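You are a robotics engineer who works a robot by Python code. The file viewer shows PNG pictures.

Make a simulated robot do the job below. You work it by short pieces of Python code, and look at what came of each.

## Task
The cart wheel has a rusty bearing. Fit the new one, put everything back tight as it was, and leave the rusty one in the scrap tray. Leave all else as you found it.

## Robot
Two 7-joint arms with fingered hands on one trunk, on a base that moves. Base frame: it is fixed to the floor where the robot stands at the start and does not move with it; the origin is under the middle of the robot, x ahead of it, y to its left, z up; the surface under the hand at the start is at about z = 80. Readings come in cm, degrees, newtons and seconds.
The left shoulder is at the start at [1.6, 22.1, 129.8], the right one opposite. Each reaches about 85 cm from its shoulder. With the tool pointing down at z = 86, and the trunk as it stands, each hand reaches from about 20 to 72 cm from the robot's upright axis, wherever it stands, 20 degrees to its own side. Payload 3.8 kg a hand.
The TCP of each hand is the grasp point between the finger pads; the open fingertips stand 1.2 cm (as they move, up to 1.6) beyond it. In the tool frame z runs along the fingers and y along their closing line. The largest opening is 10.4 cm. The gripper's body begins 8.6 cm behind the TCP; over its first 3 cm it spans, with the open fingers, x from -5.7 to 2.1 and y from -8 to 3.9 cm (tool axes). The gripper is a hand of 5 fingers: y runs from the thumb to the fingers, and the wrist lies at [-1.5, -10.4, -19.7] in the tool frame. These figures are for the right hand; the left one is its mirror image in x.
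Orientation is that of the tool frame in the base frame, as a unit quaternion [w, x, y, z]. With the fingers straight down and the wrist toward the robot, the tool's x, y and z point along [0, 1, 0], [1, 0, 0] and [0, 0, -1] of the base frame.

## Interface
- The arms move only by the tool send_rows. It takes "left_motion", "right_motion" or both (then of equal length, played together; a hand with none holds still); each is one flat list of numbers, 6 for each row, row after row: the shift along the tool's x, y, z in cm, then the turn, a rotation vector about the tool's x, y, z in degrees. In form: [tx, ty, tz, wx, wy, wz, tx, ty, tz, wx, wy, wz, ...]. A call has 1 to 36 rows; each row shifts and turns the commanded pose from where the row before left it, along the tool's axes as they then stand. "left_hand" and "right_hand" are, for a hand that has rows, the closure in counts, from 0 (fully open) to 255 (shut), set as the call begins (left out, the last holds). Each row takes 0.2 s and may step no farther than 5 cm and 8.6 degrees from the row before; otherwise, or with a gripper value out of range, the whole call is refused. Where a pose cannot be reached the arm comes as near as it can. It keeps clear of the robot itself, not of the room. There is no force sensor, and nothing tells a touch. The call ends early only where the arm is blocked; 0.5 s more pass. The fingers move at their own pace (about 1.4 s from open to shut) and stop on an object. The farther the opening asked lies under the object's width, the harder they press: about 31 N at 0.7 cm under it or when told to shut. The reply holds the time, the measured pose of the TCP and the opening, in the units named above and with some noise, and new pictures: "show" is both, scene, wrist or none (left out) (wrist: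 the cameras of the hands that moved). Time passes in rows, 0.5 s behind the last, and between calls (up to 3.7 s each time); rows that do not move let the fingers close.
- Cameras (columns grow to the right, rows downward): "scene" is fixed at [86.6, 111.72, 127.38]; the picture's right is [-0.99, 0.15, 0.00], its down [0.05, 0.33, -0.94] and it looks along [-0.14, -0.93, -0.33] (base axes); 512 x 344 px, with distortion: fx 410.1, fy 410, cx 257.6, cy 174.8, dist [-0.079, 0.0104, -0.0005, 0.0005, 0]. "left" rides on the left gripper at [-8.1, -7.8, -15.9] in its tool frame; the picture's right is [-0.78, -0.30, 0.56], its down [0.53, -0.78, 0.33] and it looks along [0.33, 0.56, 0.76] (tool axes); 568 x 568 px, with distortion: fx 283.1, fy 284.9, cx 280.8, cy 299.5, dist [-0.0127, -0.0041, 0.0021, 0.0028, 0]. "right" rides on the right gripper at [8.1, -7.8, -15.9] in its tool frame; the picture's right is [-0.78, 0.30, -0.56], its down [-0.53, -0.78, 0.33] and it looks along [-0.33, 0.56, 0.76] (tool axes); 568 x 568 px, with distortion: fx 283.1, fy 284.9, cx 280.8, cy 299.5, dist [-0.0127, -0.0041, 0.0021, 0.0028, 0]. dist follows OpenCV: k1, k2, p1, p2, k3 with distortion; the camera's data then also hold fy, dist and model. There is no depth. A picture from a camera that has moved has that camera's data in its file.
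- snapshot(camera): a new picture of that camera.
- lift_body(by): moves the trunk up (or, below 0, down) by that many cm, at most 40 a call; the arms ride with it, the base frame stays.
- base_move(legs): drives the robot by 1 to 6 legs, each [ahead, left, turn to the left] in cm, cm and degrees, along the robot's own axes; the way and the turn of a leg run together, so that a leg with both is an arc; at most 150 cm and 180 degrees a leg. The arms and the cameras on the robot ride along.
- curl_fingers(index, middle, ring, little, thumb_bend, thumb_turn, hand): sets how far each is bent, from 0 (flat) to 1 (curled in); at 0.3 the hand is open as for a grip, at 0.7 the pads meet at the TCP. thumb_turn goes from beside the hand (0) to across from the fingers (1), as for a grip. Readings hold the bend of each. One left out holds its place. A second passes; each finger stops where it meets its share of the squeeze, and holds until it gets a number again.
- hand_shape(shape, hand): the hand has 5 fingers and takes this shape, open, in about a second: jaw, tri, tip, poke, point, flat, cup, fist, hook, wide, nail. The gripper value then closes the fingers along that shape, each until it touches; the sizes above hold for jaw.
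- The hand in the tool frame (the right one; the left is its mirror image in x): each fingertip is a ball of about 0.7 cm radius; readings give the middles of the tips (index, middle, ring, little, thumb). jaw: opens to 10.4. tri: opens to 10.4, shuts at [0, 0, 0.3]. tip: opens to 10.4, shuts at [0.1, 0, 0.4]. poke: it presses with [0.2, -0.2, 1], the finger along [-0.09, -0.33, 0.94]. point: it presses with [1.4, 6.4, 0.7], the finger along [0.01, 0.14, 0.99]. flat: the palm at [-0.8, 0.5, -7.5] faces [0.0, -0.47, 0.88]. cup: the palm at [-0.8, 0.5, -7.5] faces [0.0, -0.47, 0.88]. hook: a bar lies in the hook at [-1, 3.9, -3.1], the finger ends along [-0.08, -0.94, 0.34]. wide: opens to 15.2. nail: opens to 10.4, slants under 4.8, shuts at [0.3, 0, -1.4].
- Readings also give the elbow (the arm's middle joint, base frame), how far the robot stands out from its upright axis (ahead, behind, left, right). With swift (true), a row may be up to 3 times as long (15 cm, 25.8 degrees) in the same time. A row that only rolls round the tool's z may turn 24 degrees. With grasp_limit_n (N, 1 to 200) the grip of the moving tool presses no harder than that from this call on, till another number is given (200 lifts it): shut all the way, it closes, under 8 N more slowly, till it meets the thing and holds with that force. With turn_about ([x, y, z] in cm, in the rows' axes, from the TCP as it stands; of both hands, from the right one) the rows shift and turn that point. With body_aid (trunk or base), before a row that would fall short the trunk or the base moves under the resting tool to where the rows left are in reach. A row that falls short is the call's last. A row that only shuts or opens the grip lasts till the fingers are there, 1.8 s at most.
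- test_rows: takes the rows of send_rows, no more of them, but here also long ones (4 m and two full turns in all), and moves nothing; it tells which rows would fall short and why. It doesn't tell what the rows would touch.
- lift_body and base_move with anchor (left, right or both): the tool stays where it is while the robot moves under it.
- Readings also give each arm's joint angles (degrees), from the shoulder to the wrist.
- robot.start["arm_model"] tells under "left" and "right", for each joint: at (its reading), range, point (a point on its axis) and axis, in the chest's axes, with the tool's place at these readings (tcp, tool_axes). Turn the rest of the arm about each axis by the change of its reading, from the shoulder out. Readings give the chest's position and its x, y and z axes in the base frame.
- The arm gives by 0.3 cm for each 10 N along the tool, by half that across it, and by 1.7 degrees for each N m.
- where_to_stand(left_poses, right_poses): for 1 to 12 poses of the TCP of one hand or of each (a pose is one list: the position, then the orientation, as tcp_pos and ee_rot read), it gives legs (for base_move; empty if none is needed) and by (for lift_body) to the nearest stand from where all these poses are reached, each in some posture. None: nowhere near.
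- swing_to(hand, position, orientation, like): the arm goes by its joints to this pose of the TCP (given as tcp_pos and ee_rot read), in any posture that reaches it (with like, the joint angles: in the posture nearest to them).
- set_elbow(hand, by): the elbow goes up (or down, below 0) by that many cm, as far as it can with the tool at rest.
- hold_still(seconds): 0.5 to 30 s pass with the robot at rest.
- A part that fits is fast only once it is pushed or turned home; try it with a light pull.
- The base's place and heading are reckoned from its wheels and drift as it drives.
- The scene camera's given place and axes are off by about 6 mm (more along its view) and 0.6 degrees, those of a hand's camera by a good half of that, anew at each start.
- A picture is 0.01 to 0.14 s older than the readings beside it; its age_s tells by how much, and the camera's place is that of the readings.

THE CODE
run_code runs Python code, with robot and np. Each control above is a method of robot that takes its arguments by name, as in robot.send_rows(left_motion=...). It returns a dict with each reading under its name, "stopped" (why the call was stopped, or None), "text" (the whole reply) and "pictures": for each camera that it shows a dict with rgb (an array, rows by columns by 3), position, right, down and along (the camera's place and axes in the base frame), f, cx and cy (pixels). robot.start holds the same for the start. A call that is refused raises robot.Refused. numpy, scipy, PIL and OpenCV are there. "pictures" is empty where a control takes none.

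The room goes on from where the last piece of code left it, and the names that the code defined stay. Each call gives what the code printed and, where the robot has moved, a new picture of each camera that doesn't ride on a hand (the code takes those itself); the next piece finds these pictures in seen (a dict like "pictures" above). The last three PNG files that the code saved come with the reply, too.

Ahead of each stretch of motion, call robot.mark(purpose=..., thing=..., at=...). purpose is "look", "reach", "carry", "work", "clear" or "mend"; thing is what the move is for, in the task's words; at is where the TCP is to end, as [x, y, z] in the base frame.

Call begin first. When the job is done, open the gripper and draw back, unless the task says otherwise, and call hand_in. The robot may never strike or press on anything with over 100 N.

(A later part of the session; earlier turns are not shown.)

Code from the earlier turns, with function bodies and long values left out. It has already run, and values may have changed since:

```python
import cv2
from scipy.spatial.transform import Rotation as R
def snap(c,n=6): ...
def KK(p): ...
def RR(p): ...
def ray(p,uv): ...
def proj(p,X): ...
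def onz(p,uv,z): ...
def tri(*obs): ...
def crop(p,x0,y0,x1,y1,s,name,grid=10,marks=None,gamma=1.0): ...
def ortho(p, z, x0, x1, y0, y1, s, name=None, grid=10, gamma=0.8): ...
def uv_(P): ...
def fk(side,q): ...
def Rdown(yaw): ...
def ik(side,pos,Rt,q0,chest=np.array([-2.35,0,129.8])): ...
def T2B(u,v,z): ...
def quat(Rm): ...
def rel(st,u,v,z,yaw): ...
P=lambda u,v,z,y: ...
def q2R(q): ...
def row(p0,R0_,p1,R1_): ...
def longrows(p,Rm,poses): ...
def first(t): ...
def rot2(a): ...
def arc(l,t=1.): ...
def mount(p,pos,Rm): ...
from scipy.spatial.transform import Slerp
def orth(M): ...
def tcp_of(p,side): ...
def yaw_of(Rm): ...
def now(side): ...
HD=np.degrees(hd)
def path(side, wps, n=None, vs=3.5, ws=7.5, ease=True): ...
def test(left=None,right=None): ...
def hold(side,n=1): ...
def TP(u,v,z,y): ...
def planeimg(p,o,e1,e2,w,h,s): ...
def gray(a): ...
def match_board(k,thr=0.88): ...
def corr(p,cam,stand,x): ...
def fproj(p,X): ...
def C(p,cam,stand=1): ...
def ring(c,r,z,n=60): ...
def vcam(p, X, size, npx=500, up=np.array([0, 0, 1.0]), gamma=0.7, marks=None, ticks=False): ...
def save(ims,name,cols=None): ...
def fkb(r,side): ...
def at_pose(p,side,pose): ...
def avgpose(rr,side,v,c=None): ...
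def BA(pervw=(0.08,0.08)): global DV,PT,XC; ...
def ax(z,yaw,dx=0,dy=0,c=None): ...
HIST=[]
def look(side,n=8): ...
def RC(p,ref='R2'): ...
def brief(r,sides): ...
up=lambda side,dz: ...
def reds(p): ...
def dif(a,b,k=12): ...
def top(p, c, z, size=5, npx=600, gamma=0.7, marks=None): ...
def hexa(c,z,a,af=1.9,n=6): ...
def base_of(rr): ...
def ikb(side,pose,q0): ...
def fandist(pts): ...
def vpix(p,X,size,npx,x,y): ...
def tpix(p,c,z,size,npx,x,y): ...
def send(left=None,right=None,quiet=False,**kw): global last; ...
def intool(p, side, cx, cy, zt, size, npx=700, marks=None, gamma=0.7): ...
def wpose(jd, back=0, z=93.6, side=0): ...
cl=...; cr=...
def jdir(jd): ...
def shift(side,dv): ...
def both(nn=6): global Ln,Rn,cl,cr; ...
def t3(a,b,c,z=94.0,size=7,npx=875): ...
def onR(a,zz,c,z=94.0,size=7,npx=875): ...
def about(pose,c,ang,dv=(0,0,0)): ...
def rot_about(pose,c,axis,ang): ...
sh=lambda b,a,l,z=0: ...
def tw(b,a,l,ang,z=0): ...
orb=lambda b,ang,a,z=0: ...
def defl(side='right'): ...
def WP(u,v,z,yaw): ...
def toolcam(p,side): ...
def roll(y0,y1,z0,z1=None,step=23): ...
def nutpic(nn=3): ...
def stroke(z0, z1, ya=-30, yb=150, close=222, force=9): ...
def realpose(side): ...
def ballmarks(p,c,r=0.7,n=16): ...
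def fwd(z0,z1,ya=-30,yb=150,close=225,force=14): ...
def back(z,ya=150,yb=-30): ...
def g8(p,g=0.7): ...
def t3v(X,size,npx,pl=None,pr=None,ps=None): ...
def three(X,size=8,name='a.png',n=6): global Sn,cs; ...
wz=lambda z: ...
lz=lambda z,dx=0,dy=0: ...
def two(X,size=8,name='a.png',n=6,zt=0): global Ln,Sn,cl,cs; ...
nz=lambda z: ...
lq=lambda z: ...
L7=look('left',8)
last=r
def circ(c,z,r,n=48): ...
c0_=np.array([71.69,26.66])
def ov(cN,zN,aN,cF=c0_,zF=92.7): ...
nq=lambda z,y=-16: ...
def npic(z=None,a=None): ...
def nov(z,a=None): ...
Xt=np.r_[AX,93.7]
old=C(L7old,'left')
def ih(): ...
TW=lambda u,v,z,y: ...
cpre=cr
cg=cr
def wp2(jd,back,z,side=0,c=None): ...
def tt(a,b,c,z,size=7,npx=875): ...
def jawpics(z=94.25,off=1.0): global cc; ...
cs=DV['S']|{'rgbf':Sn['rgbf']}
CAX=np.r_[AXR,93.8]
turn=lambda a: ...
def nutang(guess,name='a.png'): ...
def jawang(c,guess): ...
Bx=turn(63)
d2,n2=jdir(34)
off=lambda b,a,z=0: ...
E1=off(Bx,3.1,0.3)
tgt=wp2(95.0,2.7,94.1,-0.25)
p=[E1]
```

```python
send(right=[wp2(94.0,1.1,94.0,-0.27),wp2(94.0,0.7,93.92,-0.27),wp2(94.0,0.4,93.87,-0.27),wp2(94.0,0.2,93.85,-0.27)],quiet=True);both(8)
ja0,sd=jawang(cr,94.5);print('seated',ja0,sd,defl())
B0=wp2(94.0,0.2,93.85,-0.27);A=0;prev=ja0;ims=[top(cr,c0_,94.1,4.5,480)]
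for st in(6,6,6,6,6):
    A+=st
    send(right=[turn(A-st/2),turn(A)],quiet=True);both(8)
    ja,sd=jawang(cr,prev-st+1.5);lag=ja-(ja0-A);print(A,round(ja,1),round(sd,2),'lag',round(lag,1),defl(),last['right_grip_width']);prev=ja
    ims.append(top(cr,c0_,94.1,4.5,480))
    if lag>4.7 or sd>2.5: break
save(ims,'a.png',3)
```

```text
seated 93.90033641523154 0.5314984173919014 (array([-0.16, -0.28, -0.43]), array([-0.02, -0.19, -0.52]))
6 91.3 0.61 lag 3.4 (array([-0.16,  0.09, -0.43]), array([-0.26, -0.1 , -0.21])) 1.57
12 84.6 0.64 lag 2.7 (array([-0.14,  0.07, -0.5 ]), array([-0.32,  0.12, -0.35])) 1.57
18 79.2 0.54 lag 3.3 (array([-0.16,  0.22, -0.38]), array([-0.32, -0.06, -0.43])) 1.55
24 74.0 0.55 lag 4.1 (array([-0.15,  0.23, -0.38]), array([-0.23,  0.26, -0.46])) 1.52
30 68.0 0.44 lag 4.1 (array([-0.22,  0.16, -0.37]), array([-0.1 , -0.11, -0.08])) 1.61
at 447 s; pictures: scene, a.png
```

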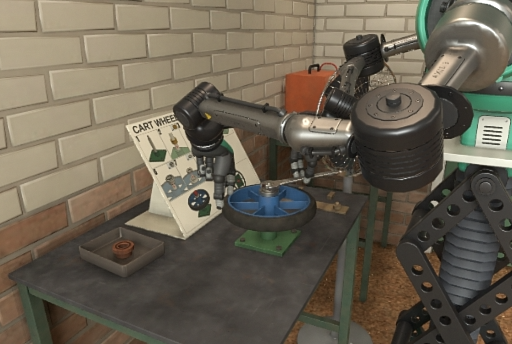

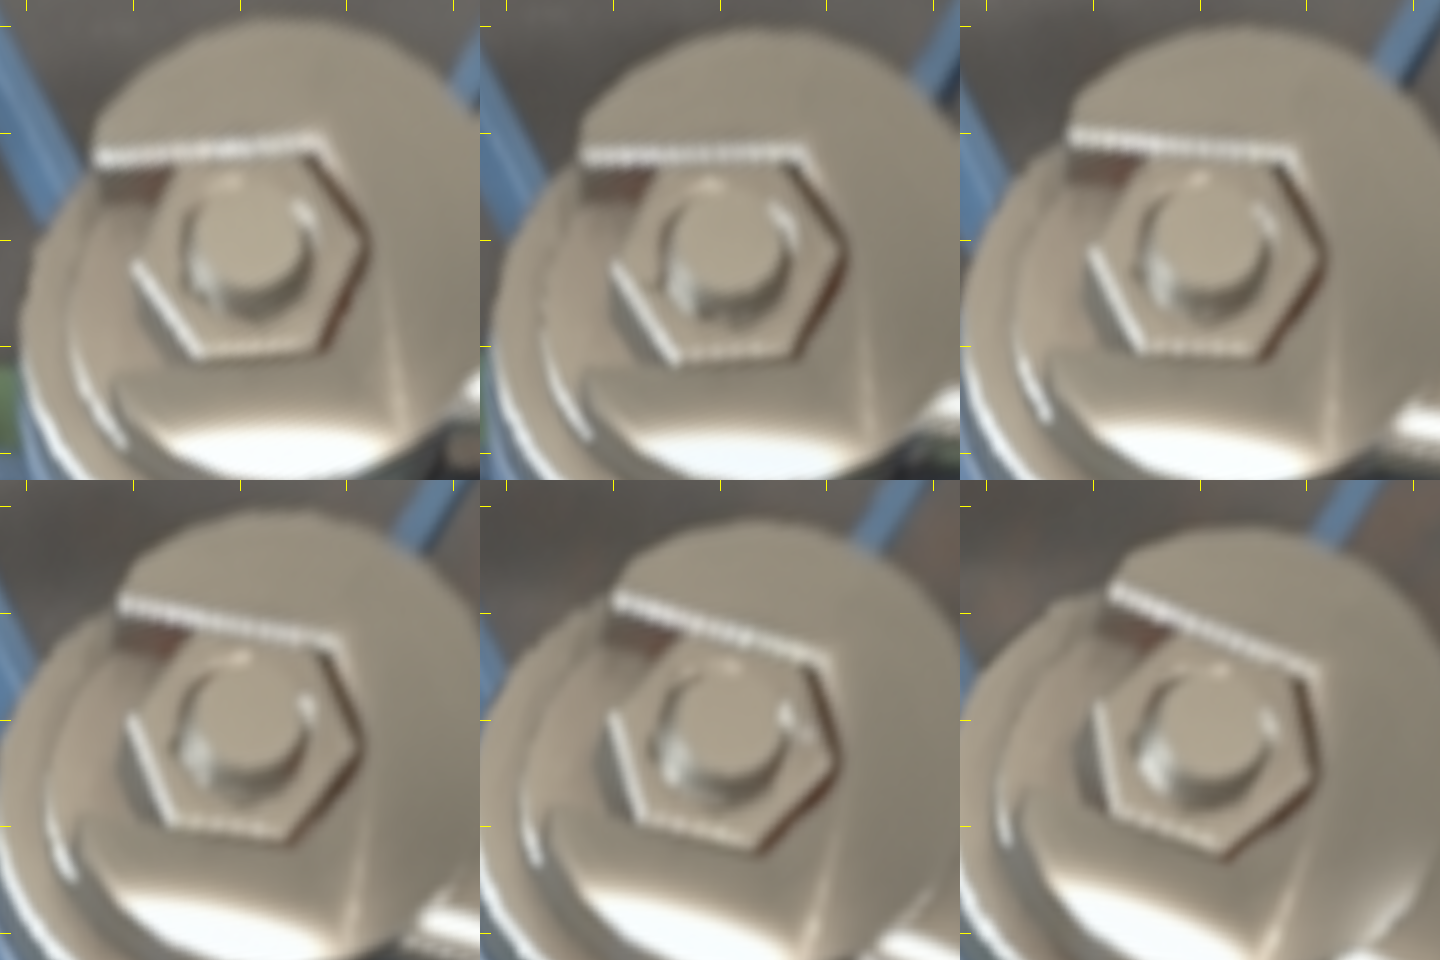

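```python
ims=[]
for st in(4,4,4):
    A+=st
    send(right=[turn(A-st/2),turn(A)],quiet=True);both(8)
    ja,sd=jawang(cr,prev-st+1.0);lag=ja-(ja0-A);print(A,round(ja,1),round(sd,2),'lag',round(lag,1),defl(),last['right_grip_width'],last['right_joint angles']);prev=ja
    ims.append(top(cr,c0_,94.1,4.5,480))
    if lag>5.5 or sd>2.5: break
save(ims,'a.png',3)
```

```text
34 63.9 0.48 lag 4.0 (array([-0.27,  0.2 , -0.43]), array([-0.29,  0.06, -0.41])) 1.59 [72.6, -4.5, -103.2, 94.4, 44.8, -113.8, 140.4]
38 60.9 0.33 lag 5.0 (array([-0.21,  0.34, -0.44]), array([-0.15,  0.44, -0.14])) 1.59 [72.3, -6.4, -103.0, 91.9, 46.8, -115.1, 144.1]
42 56.9 0.47 lag 5.0 (array([-0.2 ,  0.37, -0.45]), array([-0.21,  0.08, -0.08])) 1.53 [73.4, -8.8, -103.8, 89.3, 51.3, -115.6, 148.3]
at 450 s; pictures: scene, a.png
```

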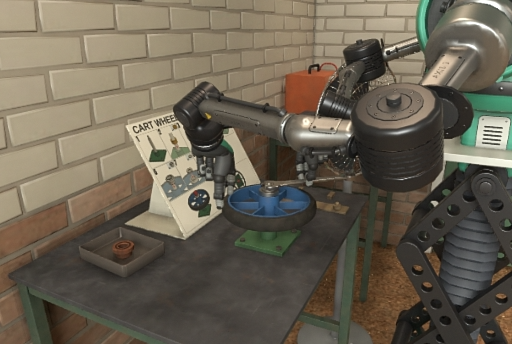

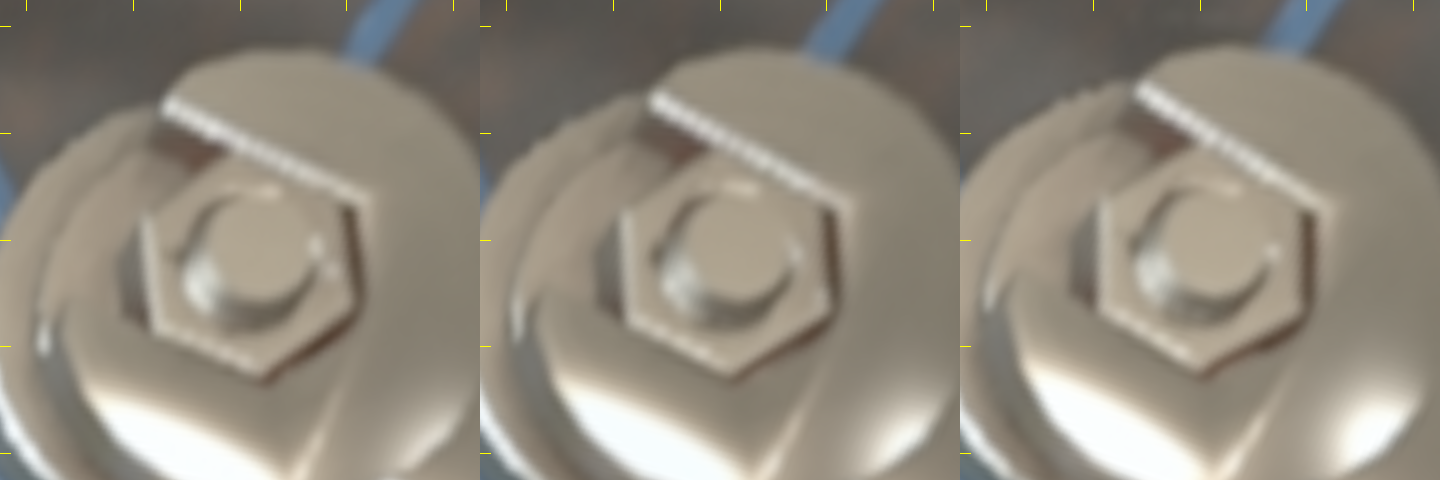

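```python
Ln=snap('left',24);cl=C(L7|{'rgbf':Ln['rgbf']},'left');Lsec=cl
save([vcam(cl,Xt+[0,0,0.3],3,900,ticks=True,gamma=0.8),vcam(old,Xt+[0,0,0.3],3,900,ticks=True,gamma=0.8)],'b.png')
Rn=look('right',20);cr=C(Rn,'right')
save([top(cr,c0_,94.1,3,900),top(C(HIST[32][1],'right'),c0_,94.1,3,900)],'a.png')
```

```text
at 450 s; pictures: b.png, a.png
```

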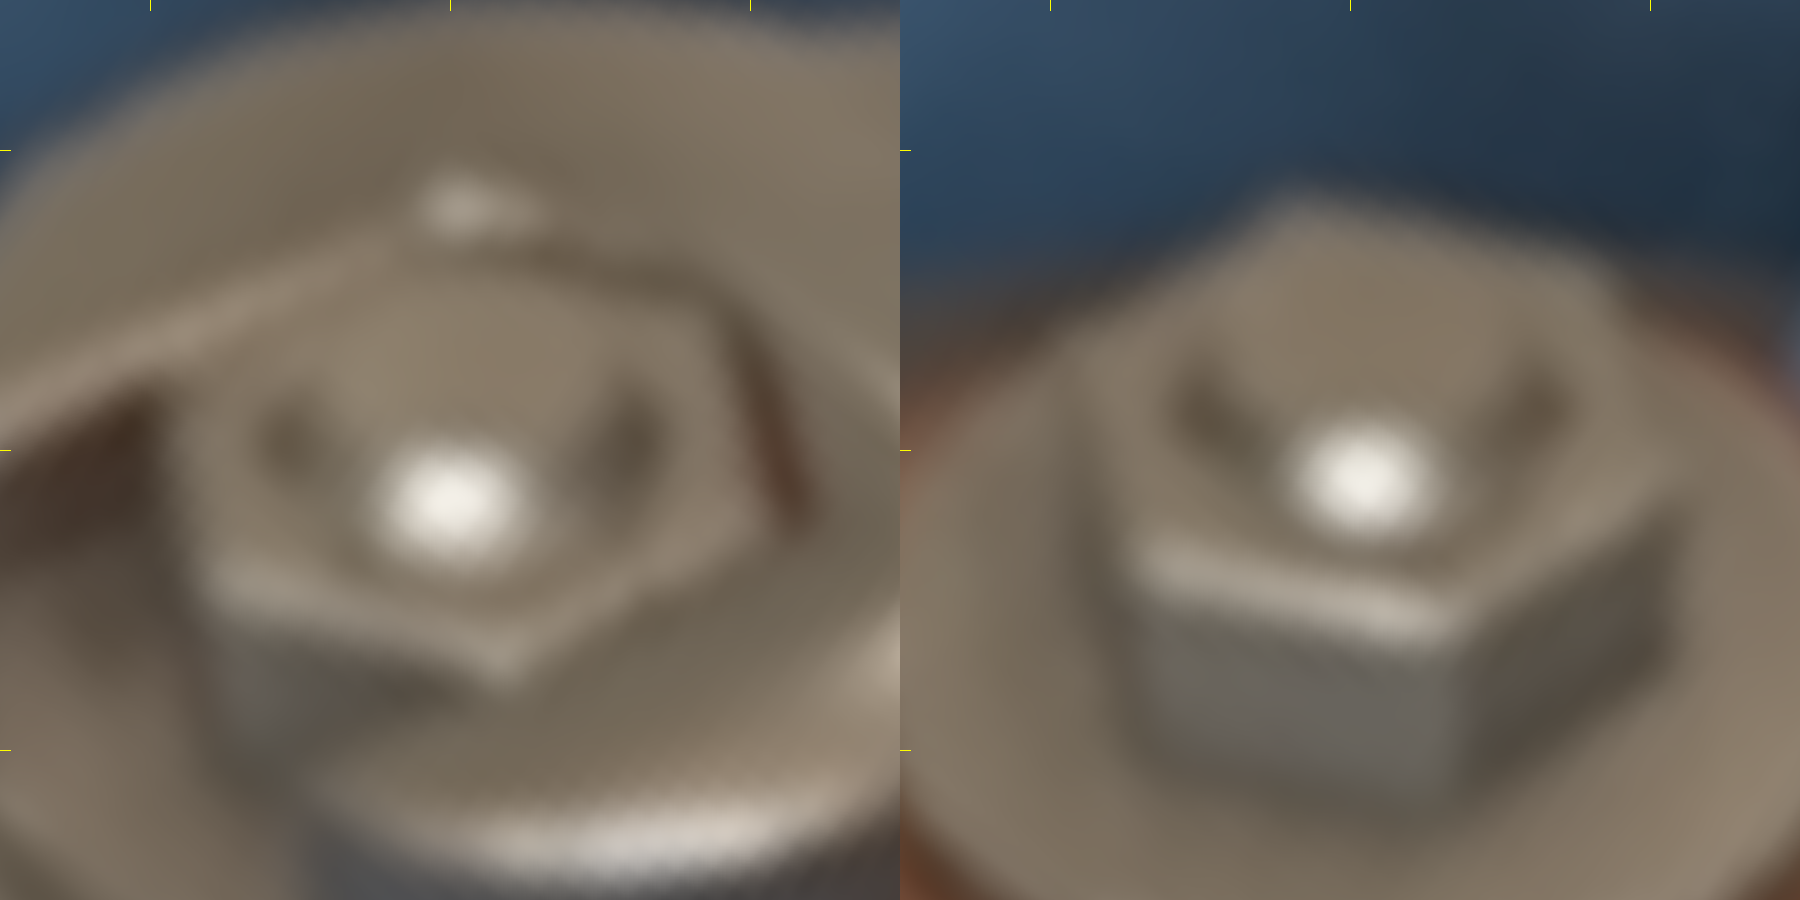

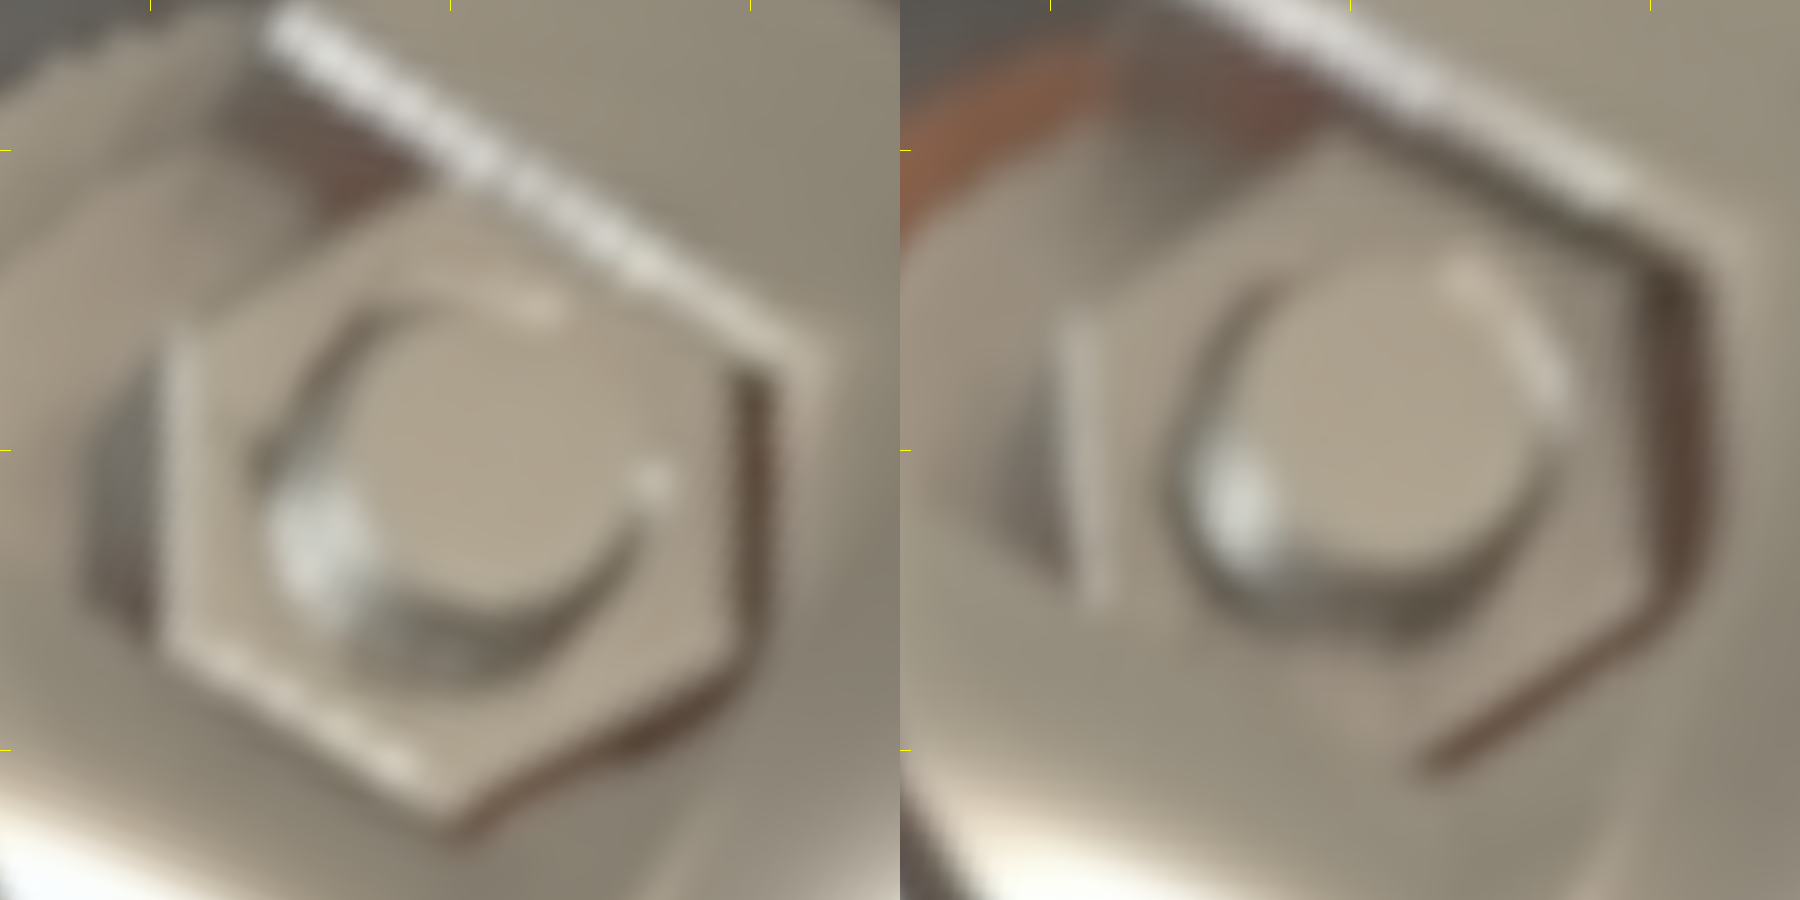

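```python
ims=[]
for st in(4,4):
    A+=st
    send(right=[turn(A-st/2),turn(A)],quiet=True);both(8)
    ja,sd=jawang(cr,prev-st+1.0);lag=ja-(ja0-A);print(A,round(ja,1),round(sd,2),'lag',round(lag,1),defl(),last['right_grip_width'],last['right_joint angles'],last['right_fingertips']);prev=ja
    ims.append(top(cr,c0_,94.1,4.5,480))
    if lag>6.8 or sd>2.5: break
save(ims,'a.png',3)
```

```text
46 52.6 0.52 lag 4.7 (array([-0.17,  0.35, -0.41]), array([-0.12,  0.37, -0.5 ])) 1.63 [74.8, -11.1, -104.6, 86.9, 55.4, -115.6, 152.3] [[0.89, 1.6, 0.43], [-0.95, 1.55, 0.48], [-2.51, -0.45, -6.5], [-3.7, -0.54, -7.13], [0.07, -1.24, 0.21]]
50 49.4 0.46 lag 5.5 (array([-0.24,  0.46, -0.3 ]), array([-0.2 , -0.11, -0.5 ])) 1.57 [75.1, -13.4, -105.4, 83.5, 59.1, -115.7, 155.6] [[0.89, 1.6, 0.43], [-0.54, 1.58, 0.36], [-2.51, -0.45, -6.5], [-3.7, -0.54, -7.13], [0.12, -1.22, 0.25]]
at 451 s; pictures: scene, a.png
```

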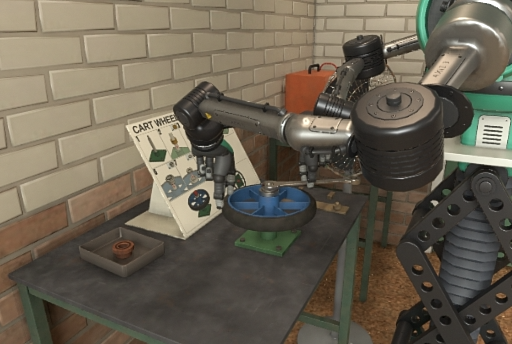

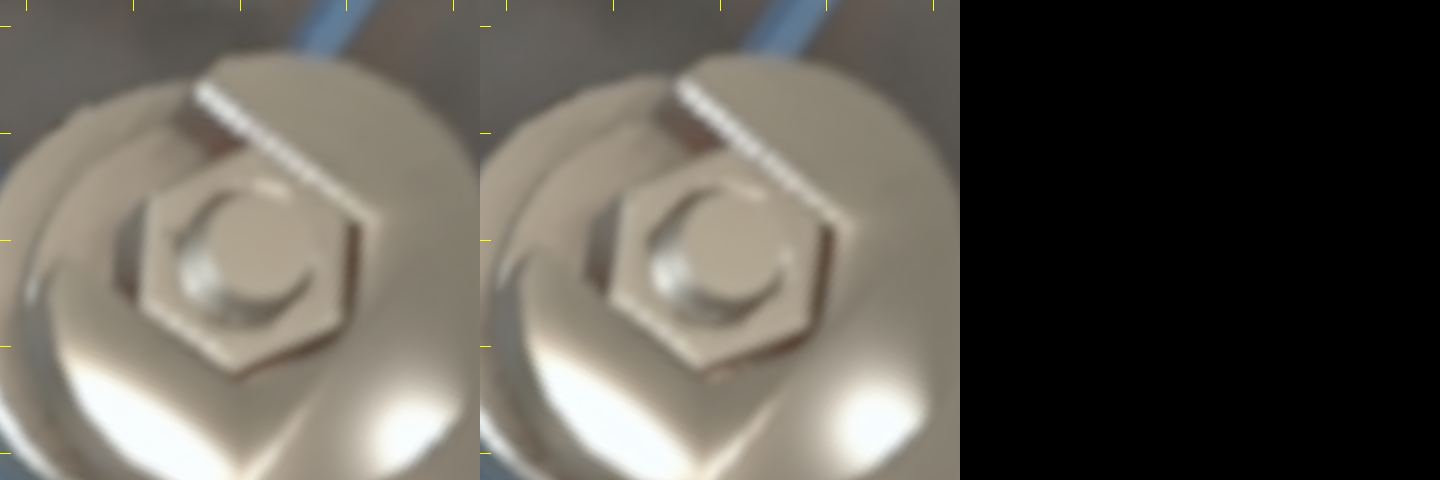

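```python
robot.mark(purpose='clear',thing='nut',at=off(turn(46),3)[0].tolist())
Bx=turn(46);d2,n2=jdir(50.5)
p=[turn(48),Bx,off(Bx,0.5),off(Bx,1.2,0.05),off(Bx,2.1,0.15),off(Bx,3.0,0.4)]
print(test(right=p));send(right=p);print(defl())
both(10);save([top(cr,c0_-1.2*d2[:2],94.2,8,800),top(cl,c0_-1.2*d2[:2],94.2,8,800)],'a.png')
save([intool(cr,'right',4.5,0,0.2,16,900),intool(cg,'right',4.5,0,0.2,16,900)],'b.png')
```

```text
every row is in reach
right t 452.9 cmd [59.47 25.58 94.25] yaw -56.2 w 1.18 q [77.5, -7.9, -106.9, 94.7, 60.0, -115.2, 157.8] stop None
   read [-0.05  0.05  0.29] [ 0.06 -0.01  0.27] fk [-0.02  0.04  0.28] [0.15 0.08 0.33] cam [-0.1   0.05  0.32] [0.1 0.1 0.4] chest [28.26, 40.01, 129.49]
   tips [[0.76, 1.2, 0.42], [-0.79, 1.19, 0.45], [-2.53, -0.6, -5.88], [-3.59, -0.71, -6.48], [0.05, -1.18, 0.16]]
(array([-0.06, -0.02, -0.3 ]), array([ 0.1 , -0.03, -0.34]))
at 453 s; pictures: scene, a.png, b.png
```

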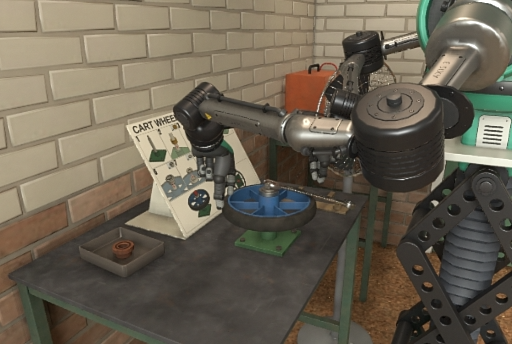

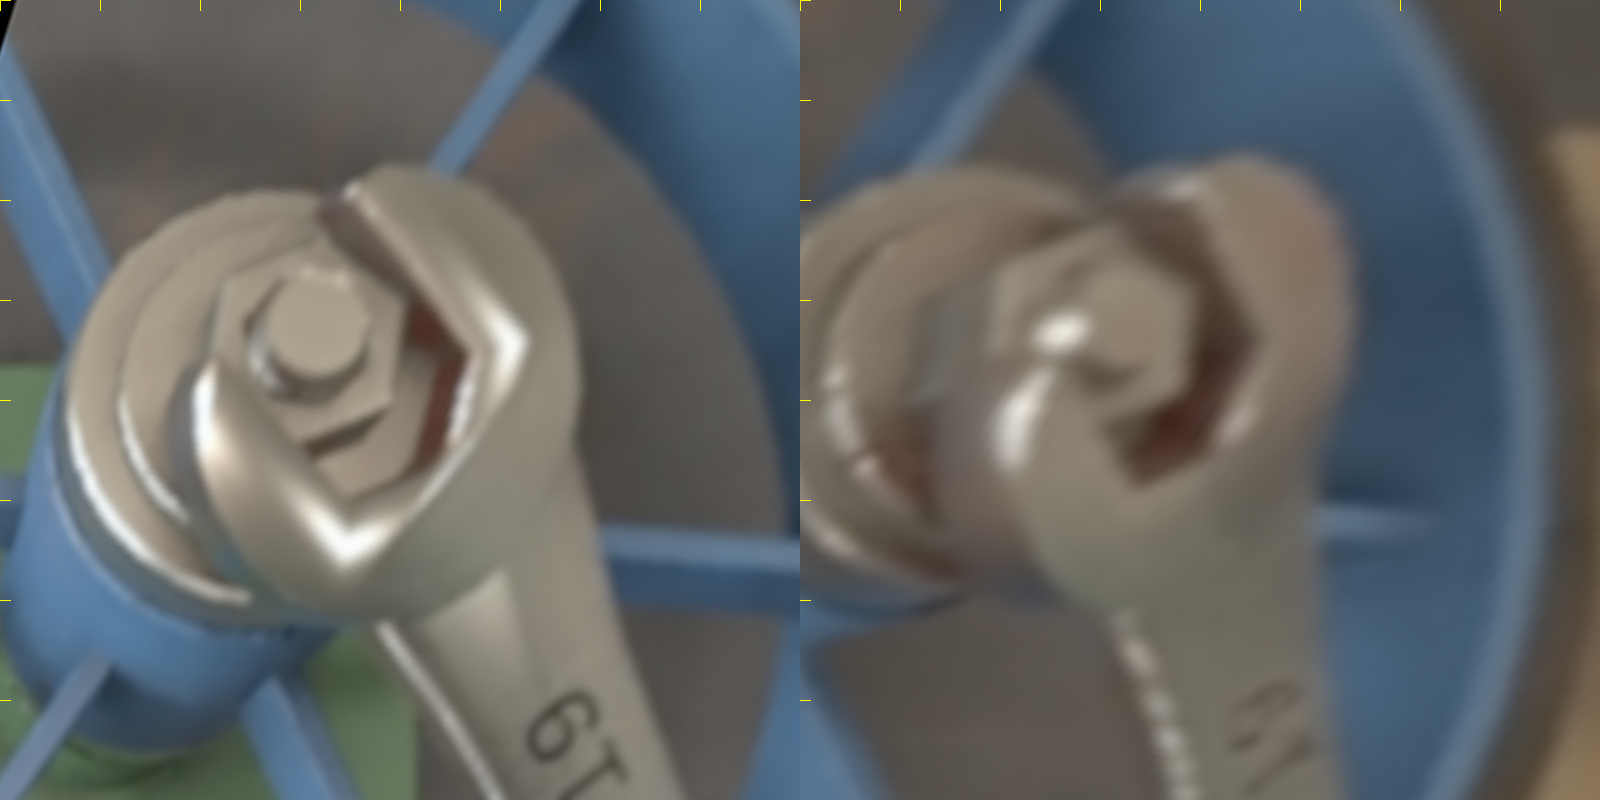

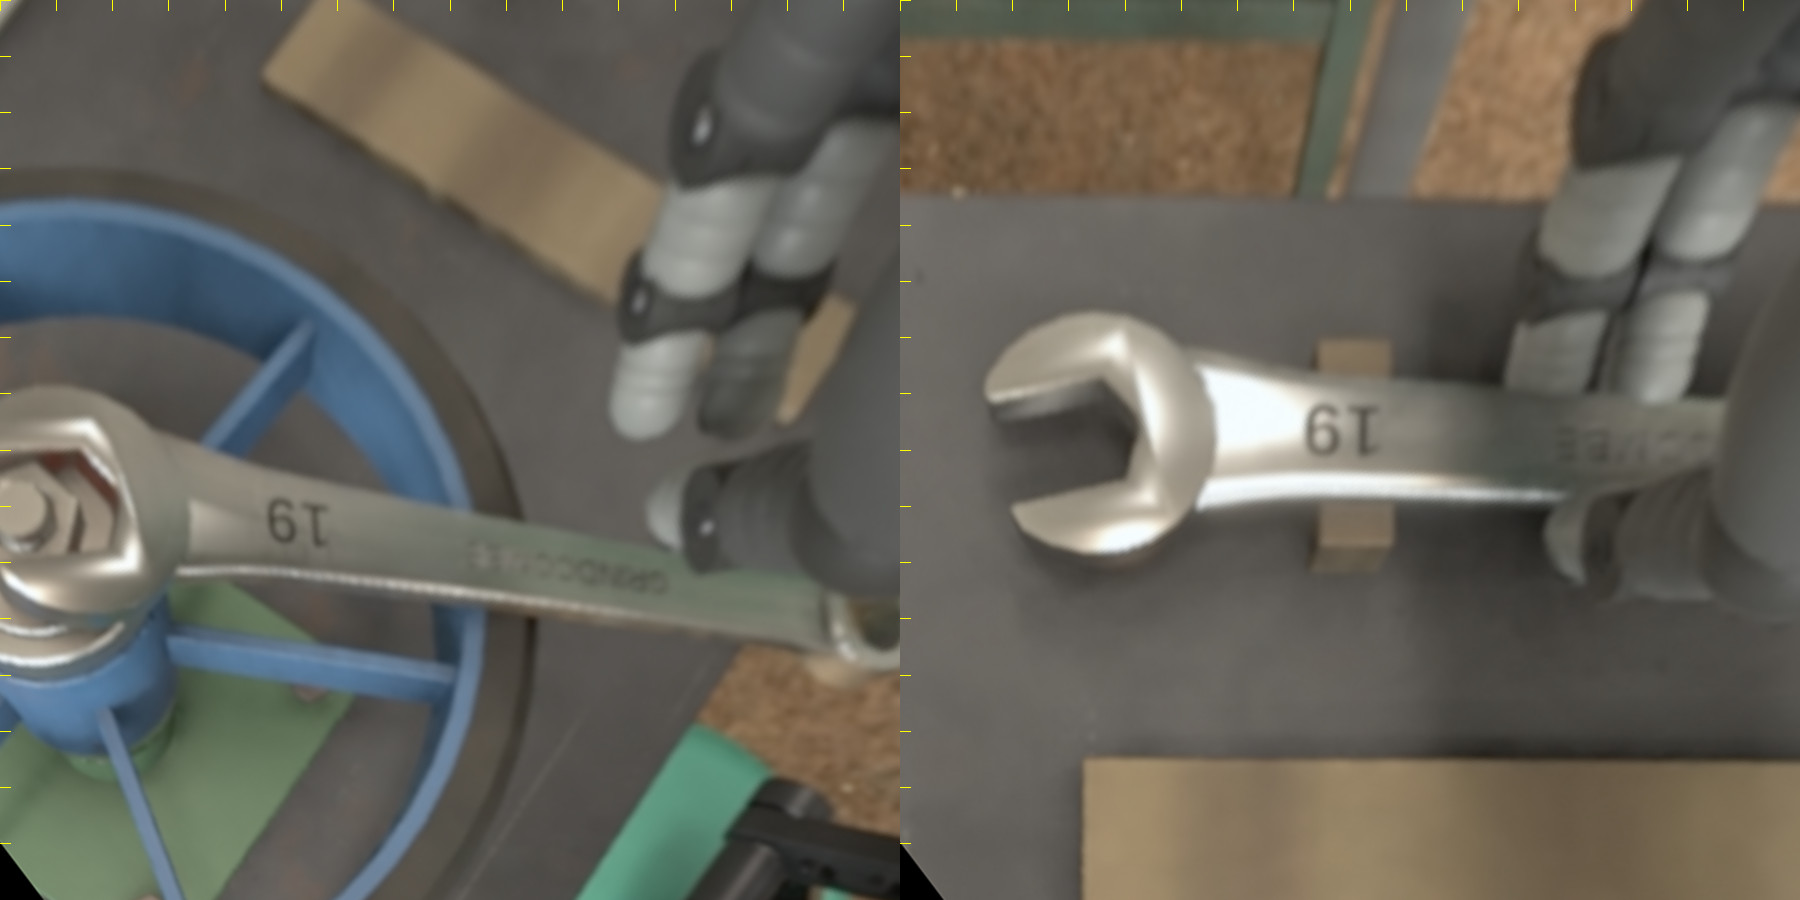

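```python
Xw=T2B(8,31,92)
three(Xw,28,'a.png',n=10)
save([cv2.resize(g8(cl),None,fx=1.6,fy=1.6,interpolation=cv2.INTER_CUBIC),cv2.resize(g8(cr),None,fx=1.6,fy=1.6,interpolation=cv2.INTER_CUBIC)],'lr.png')
save([vcam(cs,Xw,28,1400,ticks=True)],'b.png')
```

```text
at 453 s; pictures: a.png, lr.png, b.png
```

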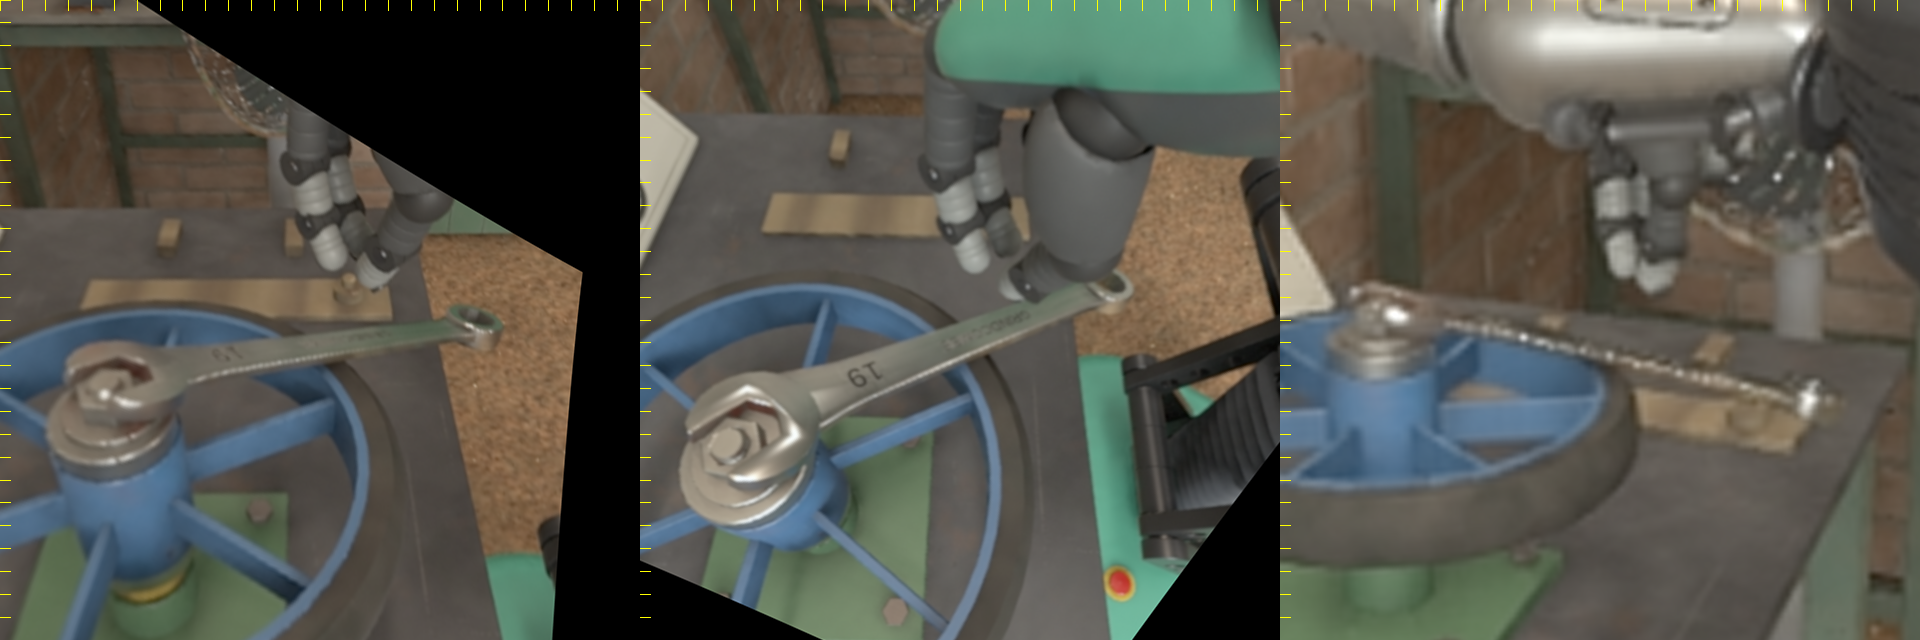

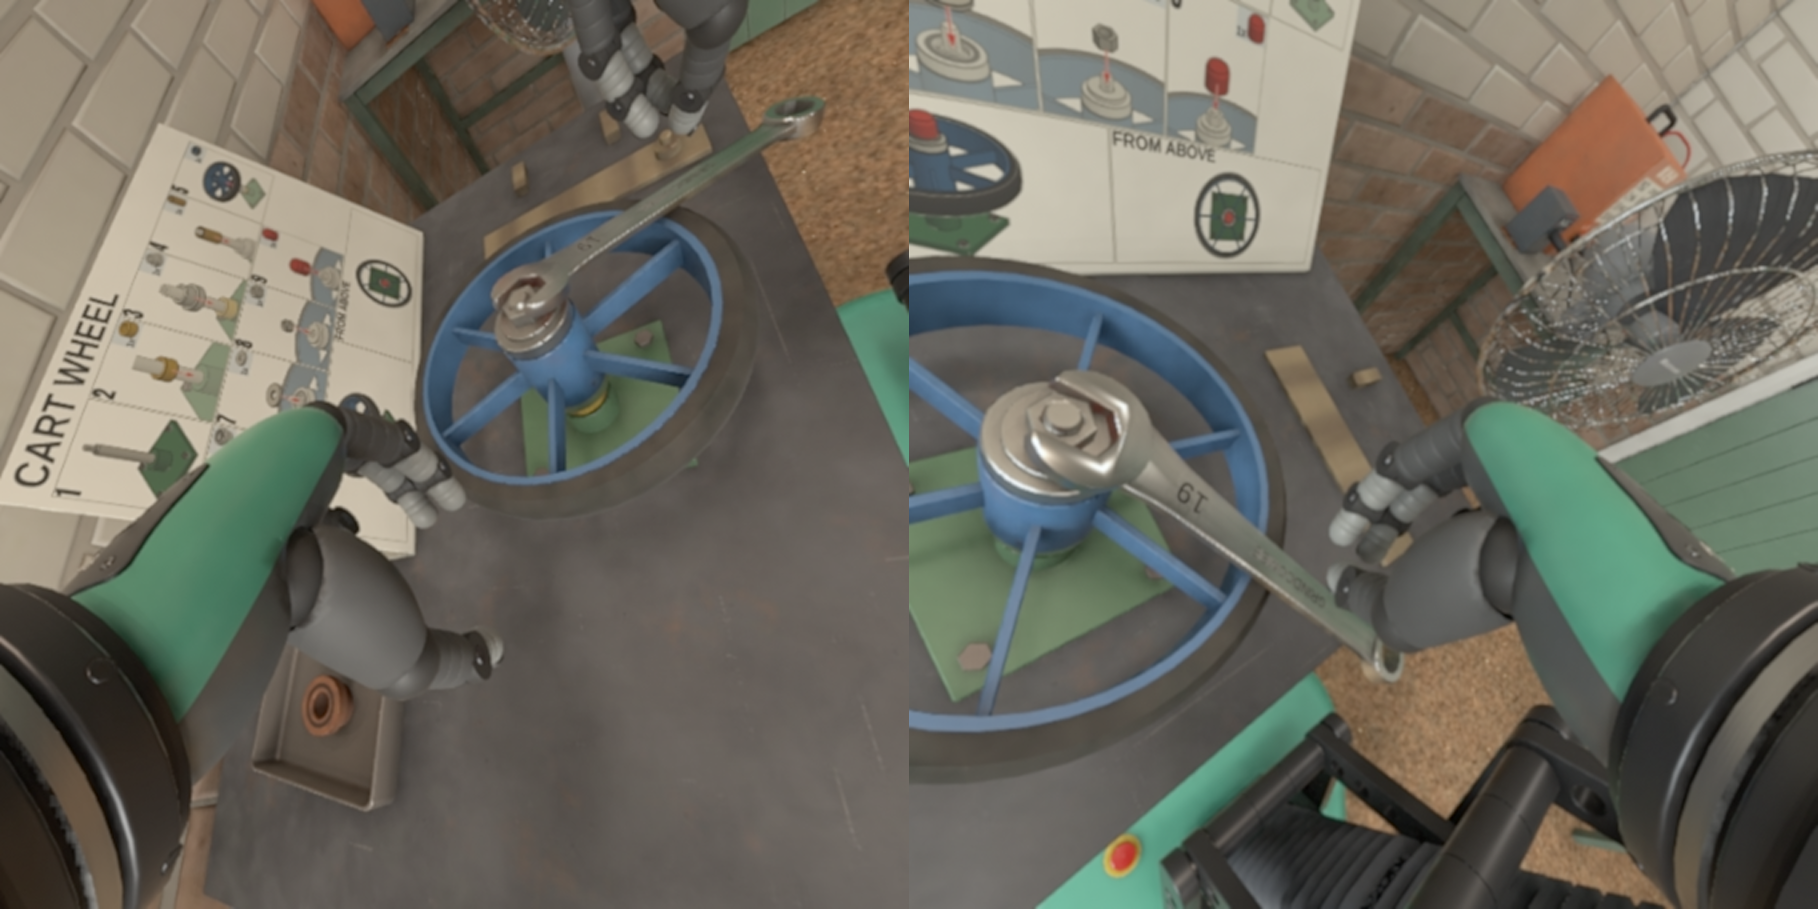

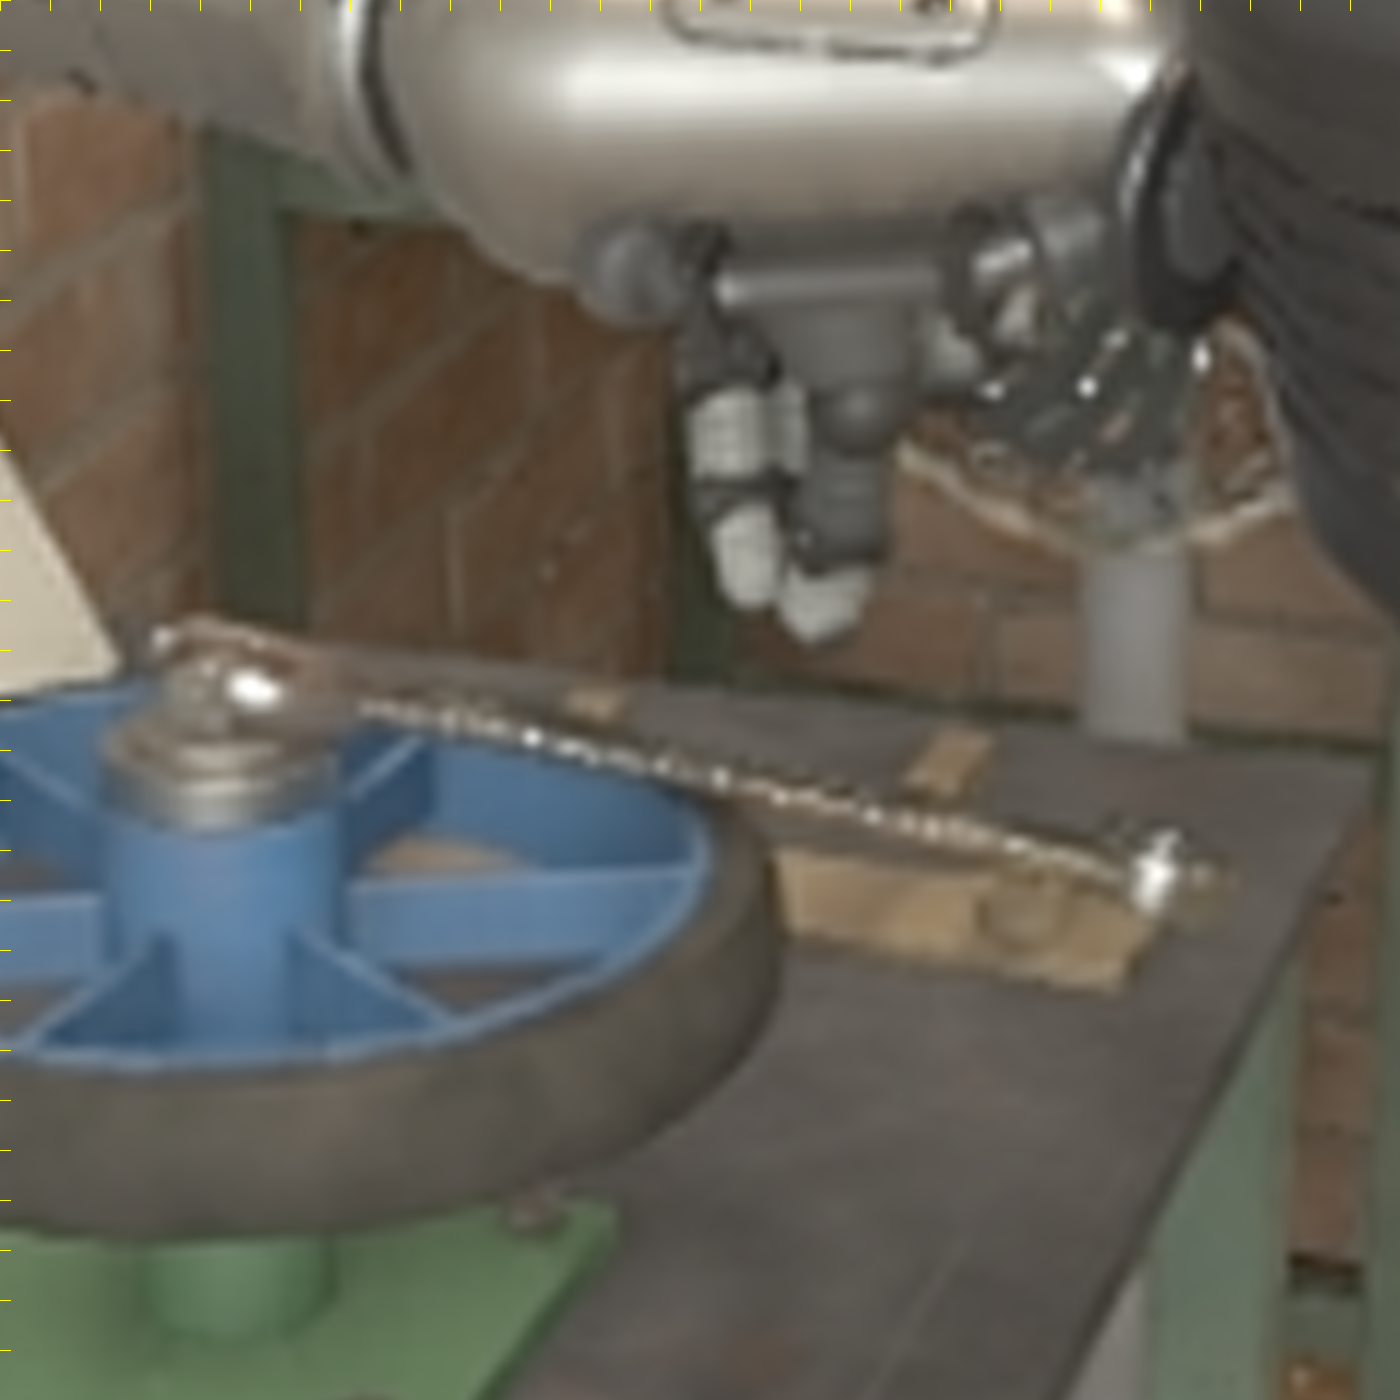

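```python
def wframe(az,pitch,roll):
    # x towards the jaw (up by pitch), y as the tool's y, z down
    return Rdown(az-90+HD)@R.from_euler('y',pitch,degrees=True).as_matrix()@R.from_euler('x',roll,degrees=True).as_matrix()
def wpt(O_,F,x,y,z=0): return O_+F@np.array([x,y,z])
def plane(p,O_,F,x0=3,x1=-23,hy=3,s=70,gamma=0.7,zt=0):
    xs=np.arange(x0,x1,-1/s);ys=np.arange(hy,-hy,-1/s);xx,yy=np.meshgrid(xs,ys);P_=O_+xx[...,None]*F[:,0]+yy[...,None]*F[:,1]+zt*F[:,2]
    uv=fproj(p,P_.reshape(-1,3)).reshape(*xx.shape,2).astype(np.float32)
    im=((p['rgbf'].clip(0,255)/255)**gamma*255).astype(np.float32)
    o_=cv2.remap(im,uv[...,0],uv[...,1],cv2.INTER_CUBIC).clip(0,255).astype(np.uint8).copy()
    for i in range(int(x0),int(x1),-1): k=int((x0-i)*s);cv2.line(o_,(k,0),(k,8 if i%5 else 18),(255,255,0),1)
    for k in range(0,o_.shape[1],14): cv2.circle(o_,(k,int(hy*s)),0,(0,255,0),-1)
    return o_
def ppix(p,O_,F,x,y,x0=3,hy=3,s=70): return fproj(p,wpt(O_,F,x0-x/s,hy-y/s))[0]
Ow=T2B(15.1,36.8,94.0);Fw=wframe(31,17,0);print(Fw[:,0])
Fb=wframe(0,0,0);Ob=T2B(24.45,5.75,81.85)
save([plane(cpre,Ob,Fb),plane(cr,Ow,Fw),plane(cl,Ow,Fw)],'a.png',1)
```

```text
[ 0.95471903 -0.05504875  0.2923717 ]
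at 453 s; pictures: a.png
```

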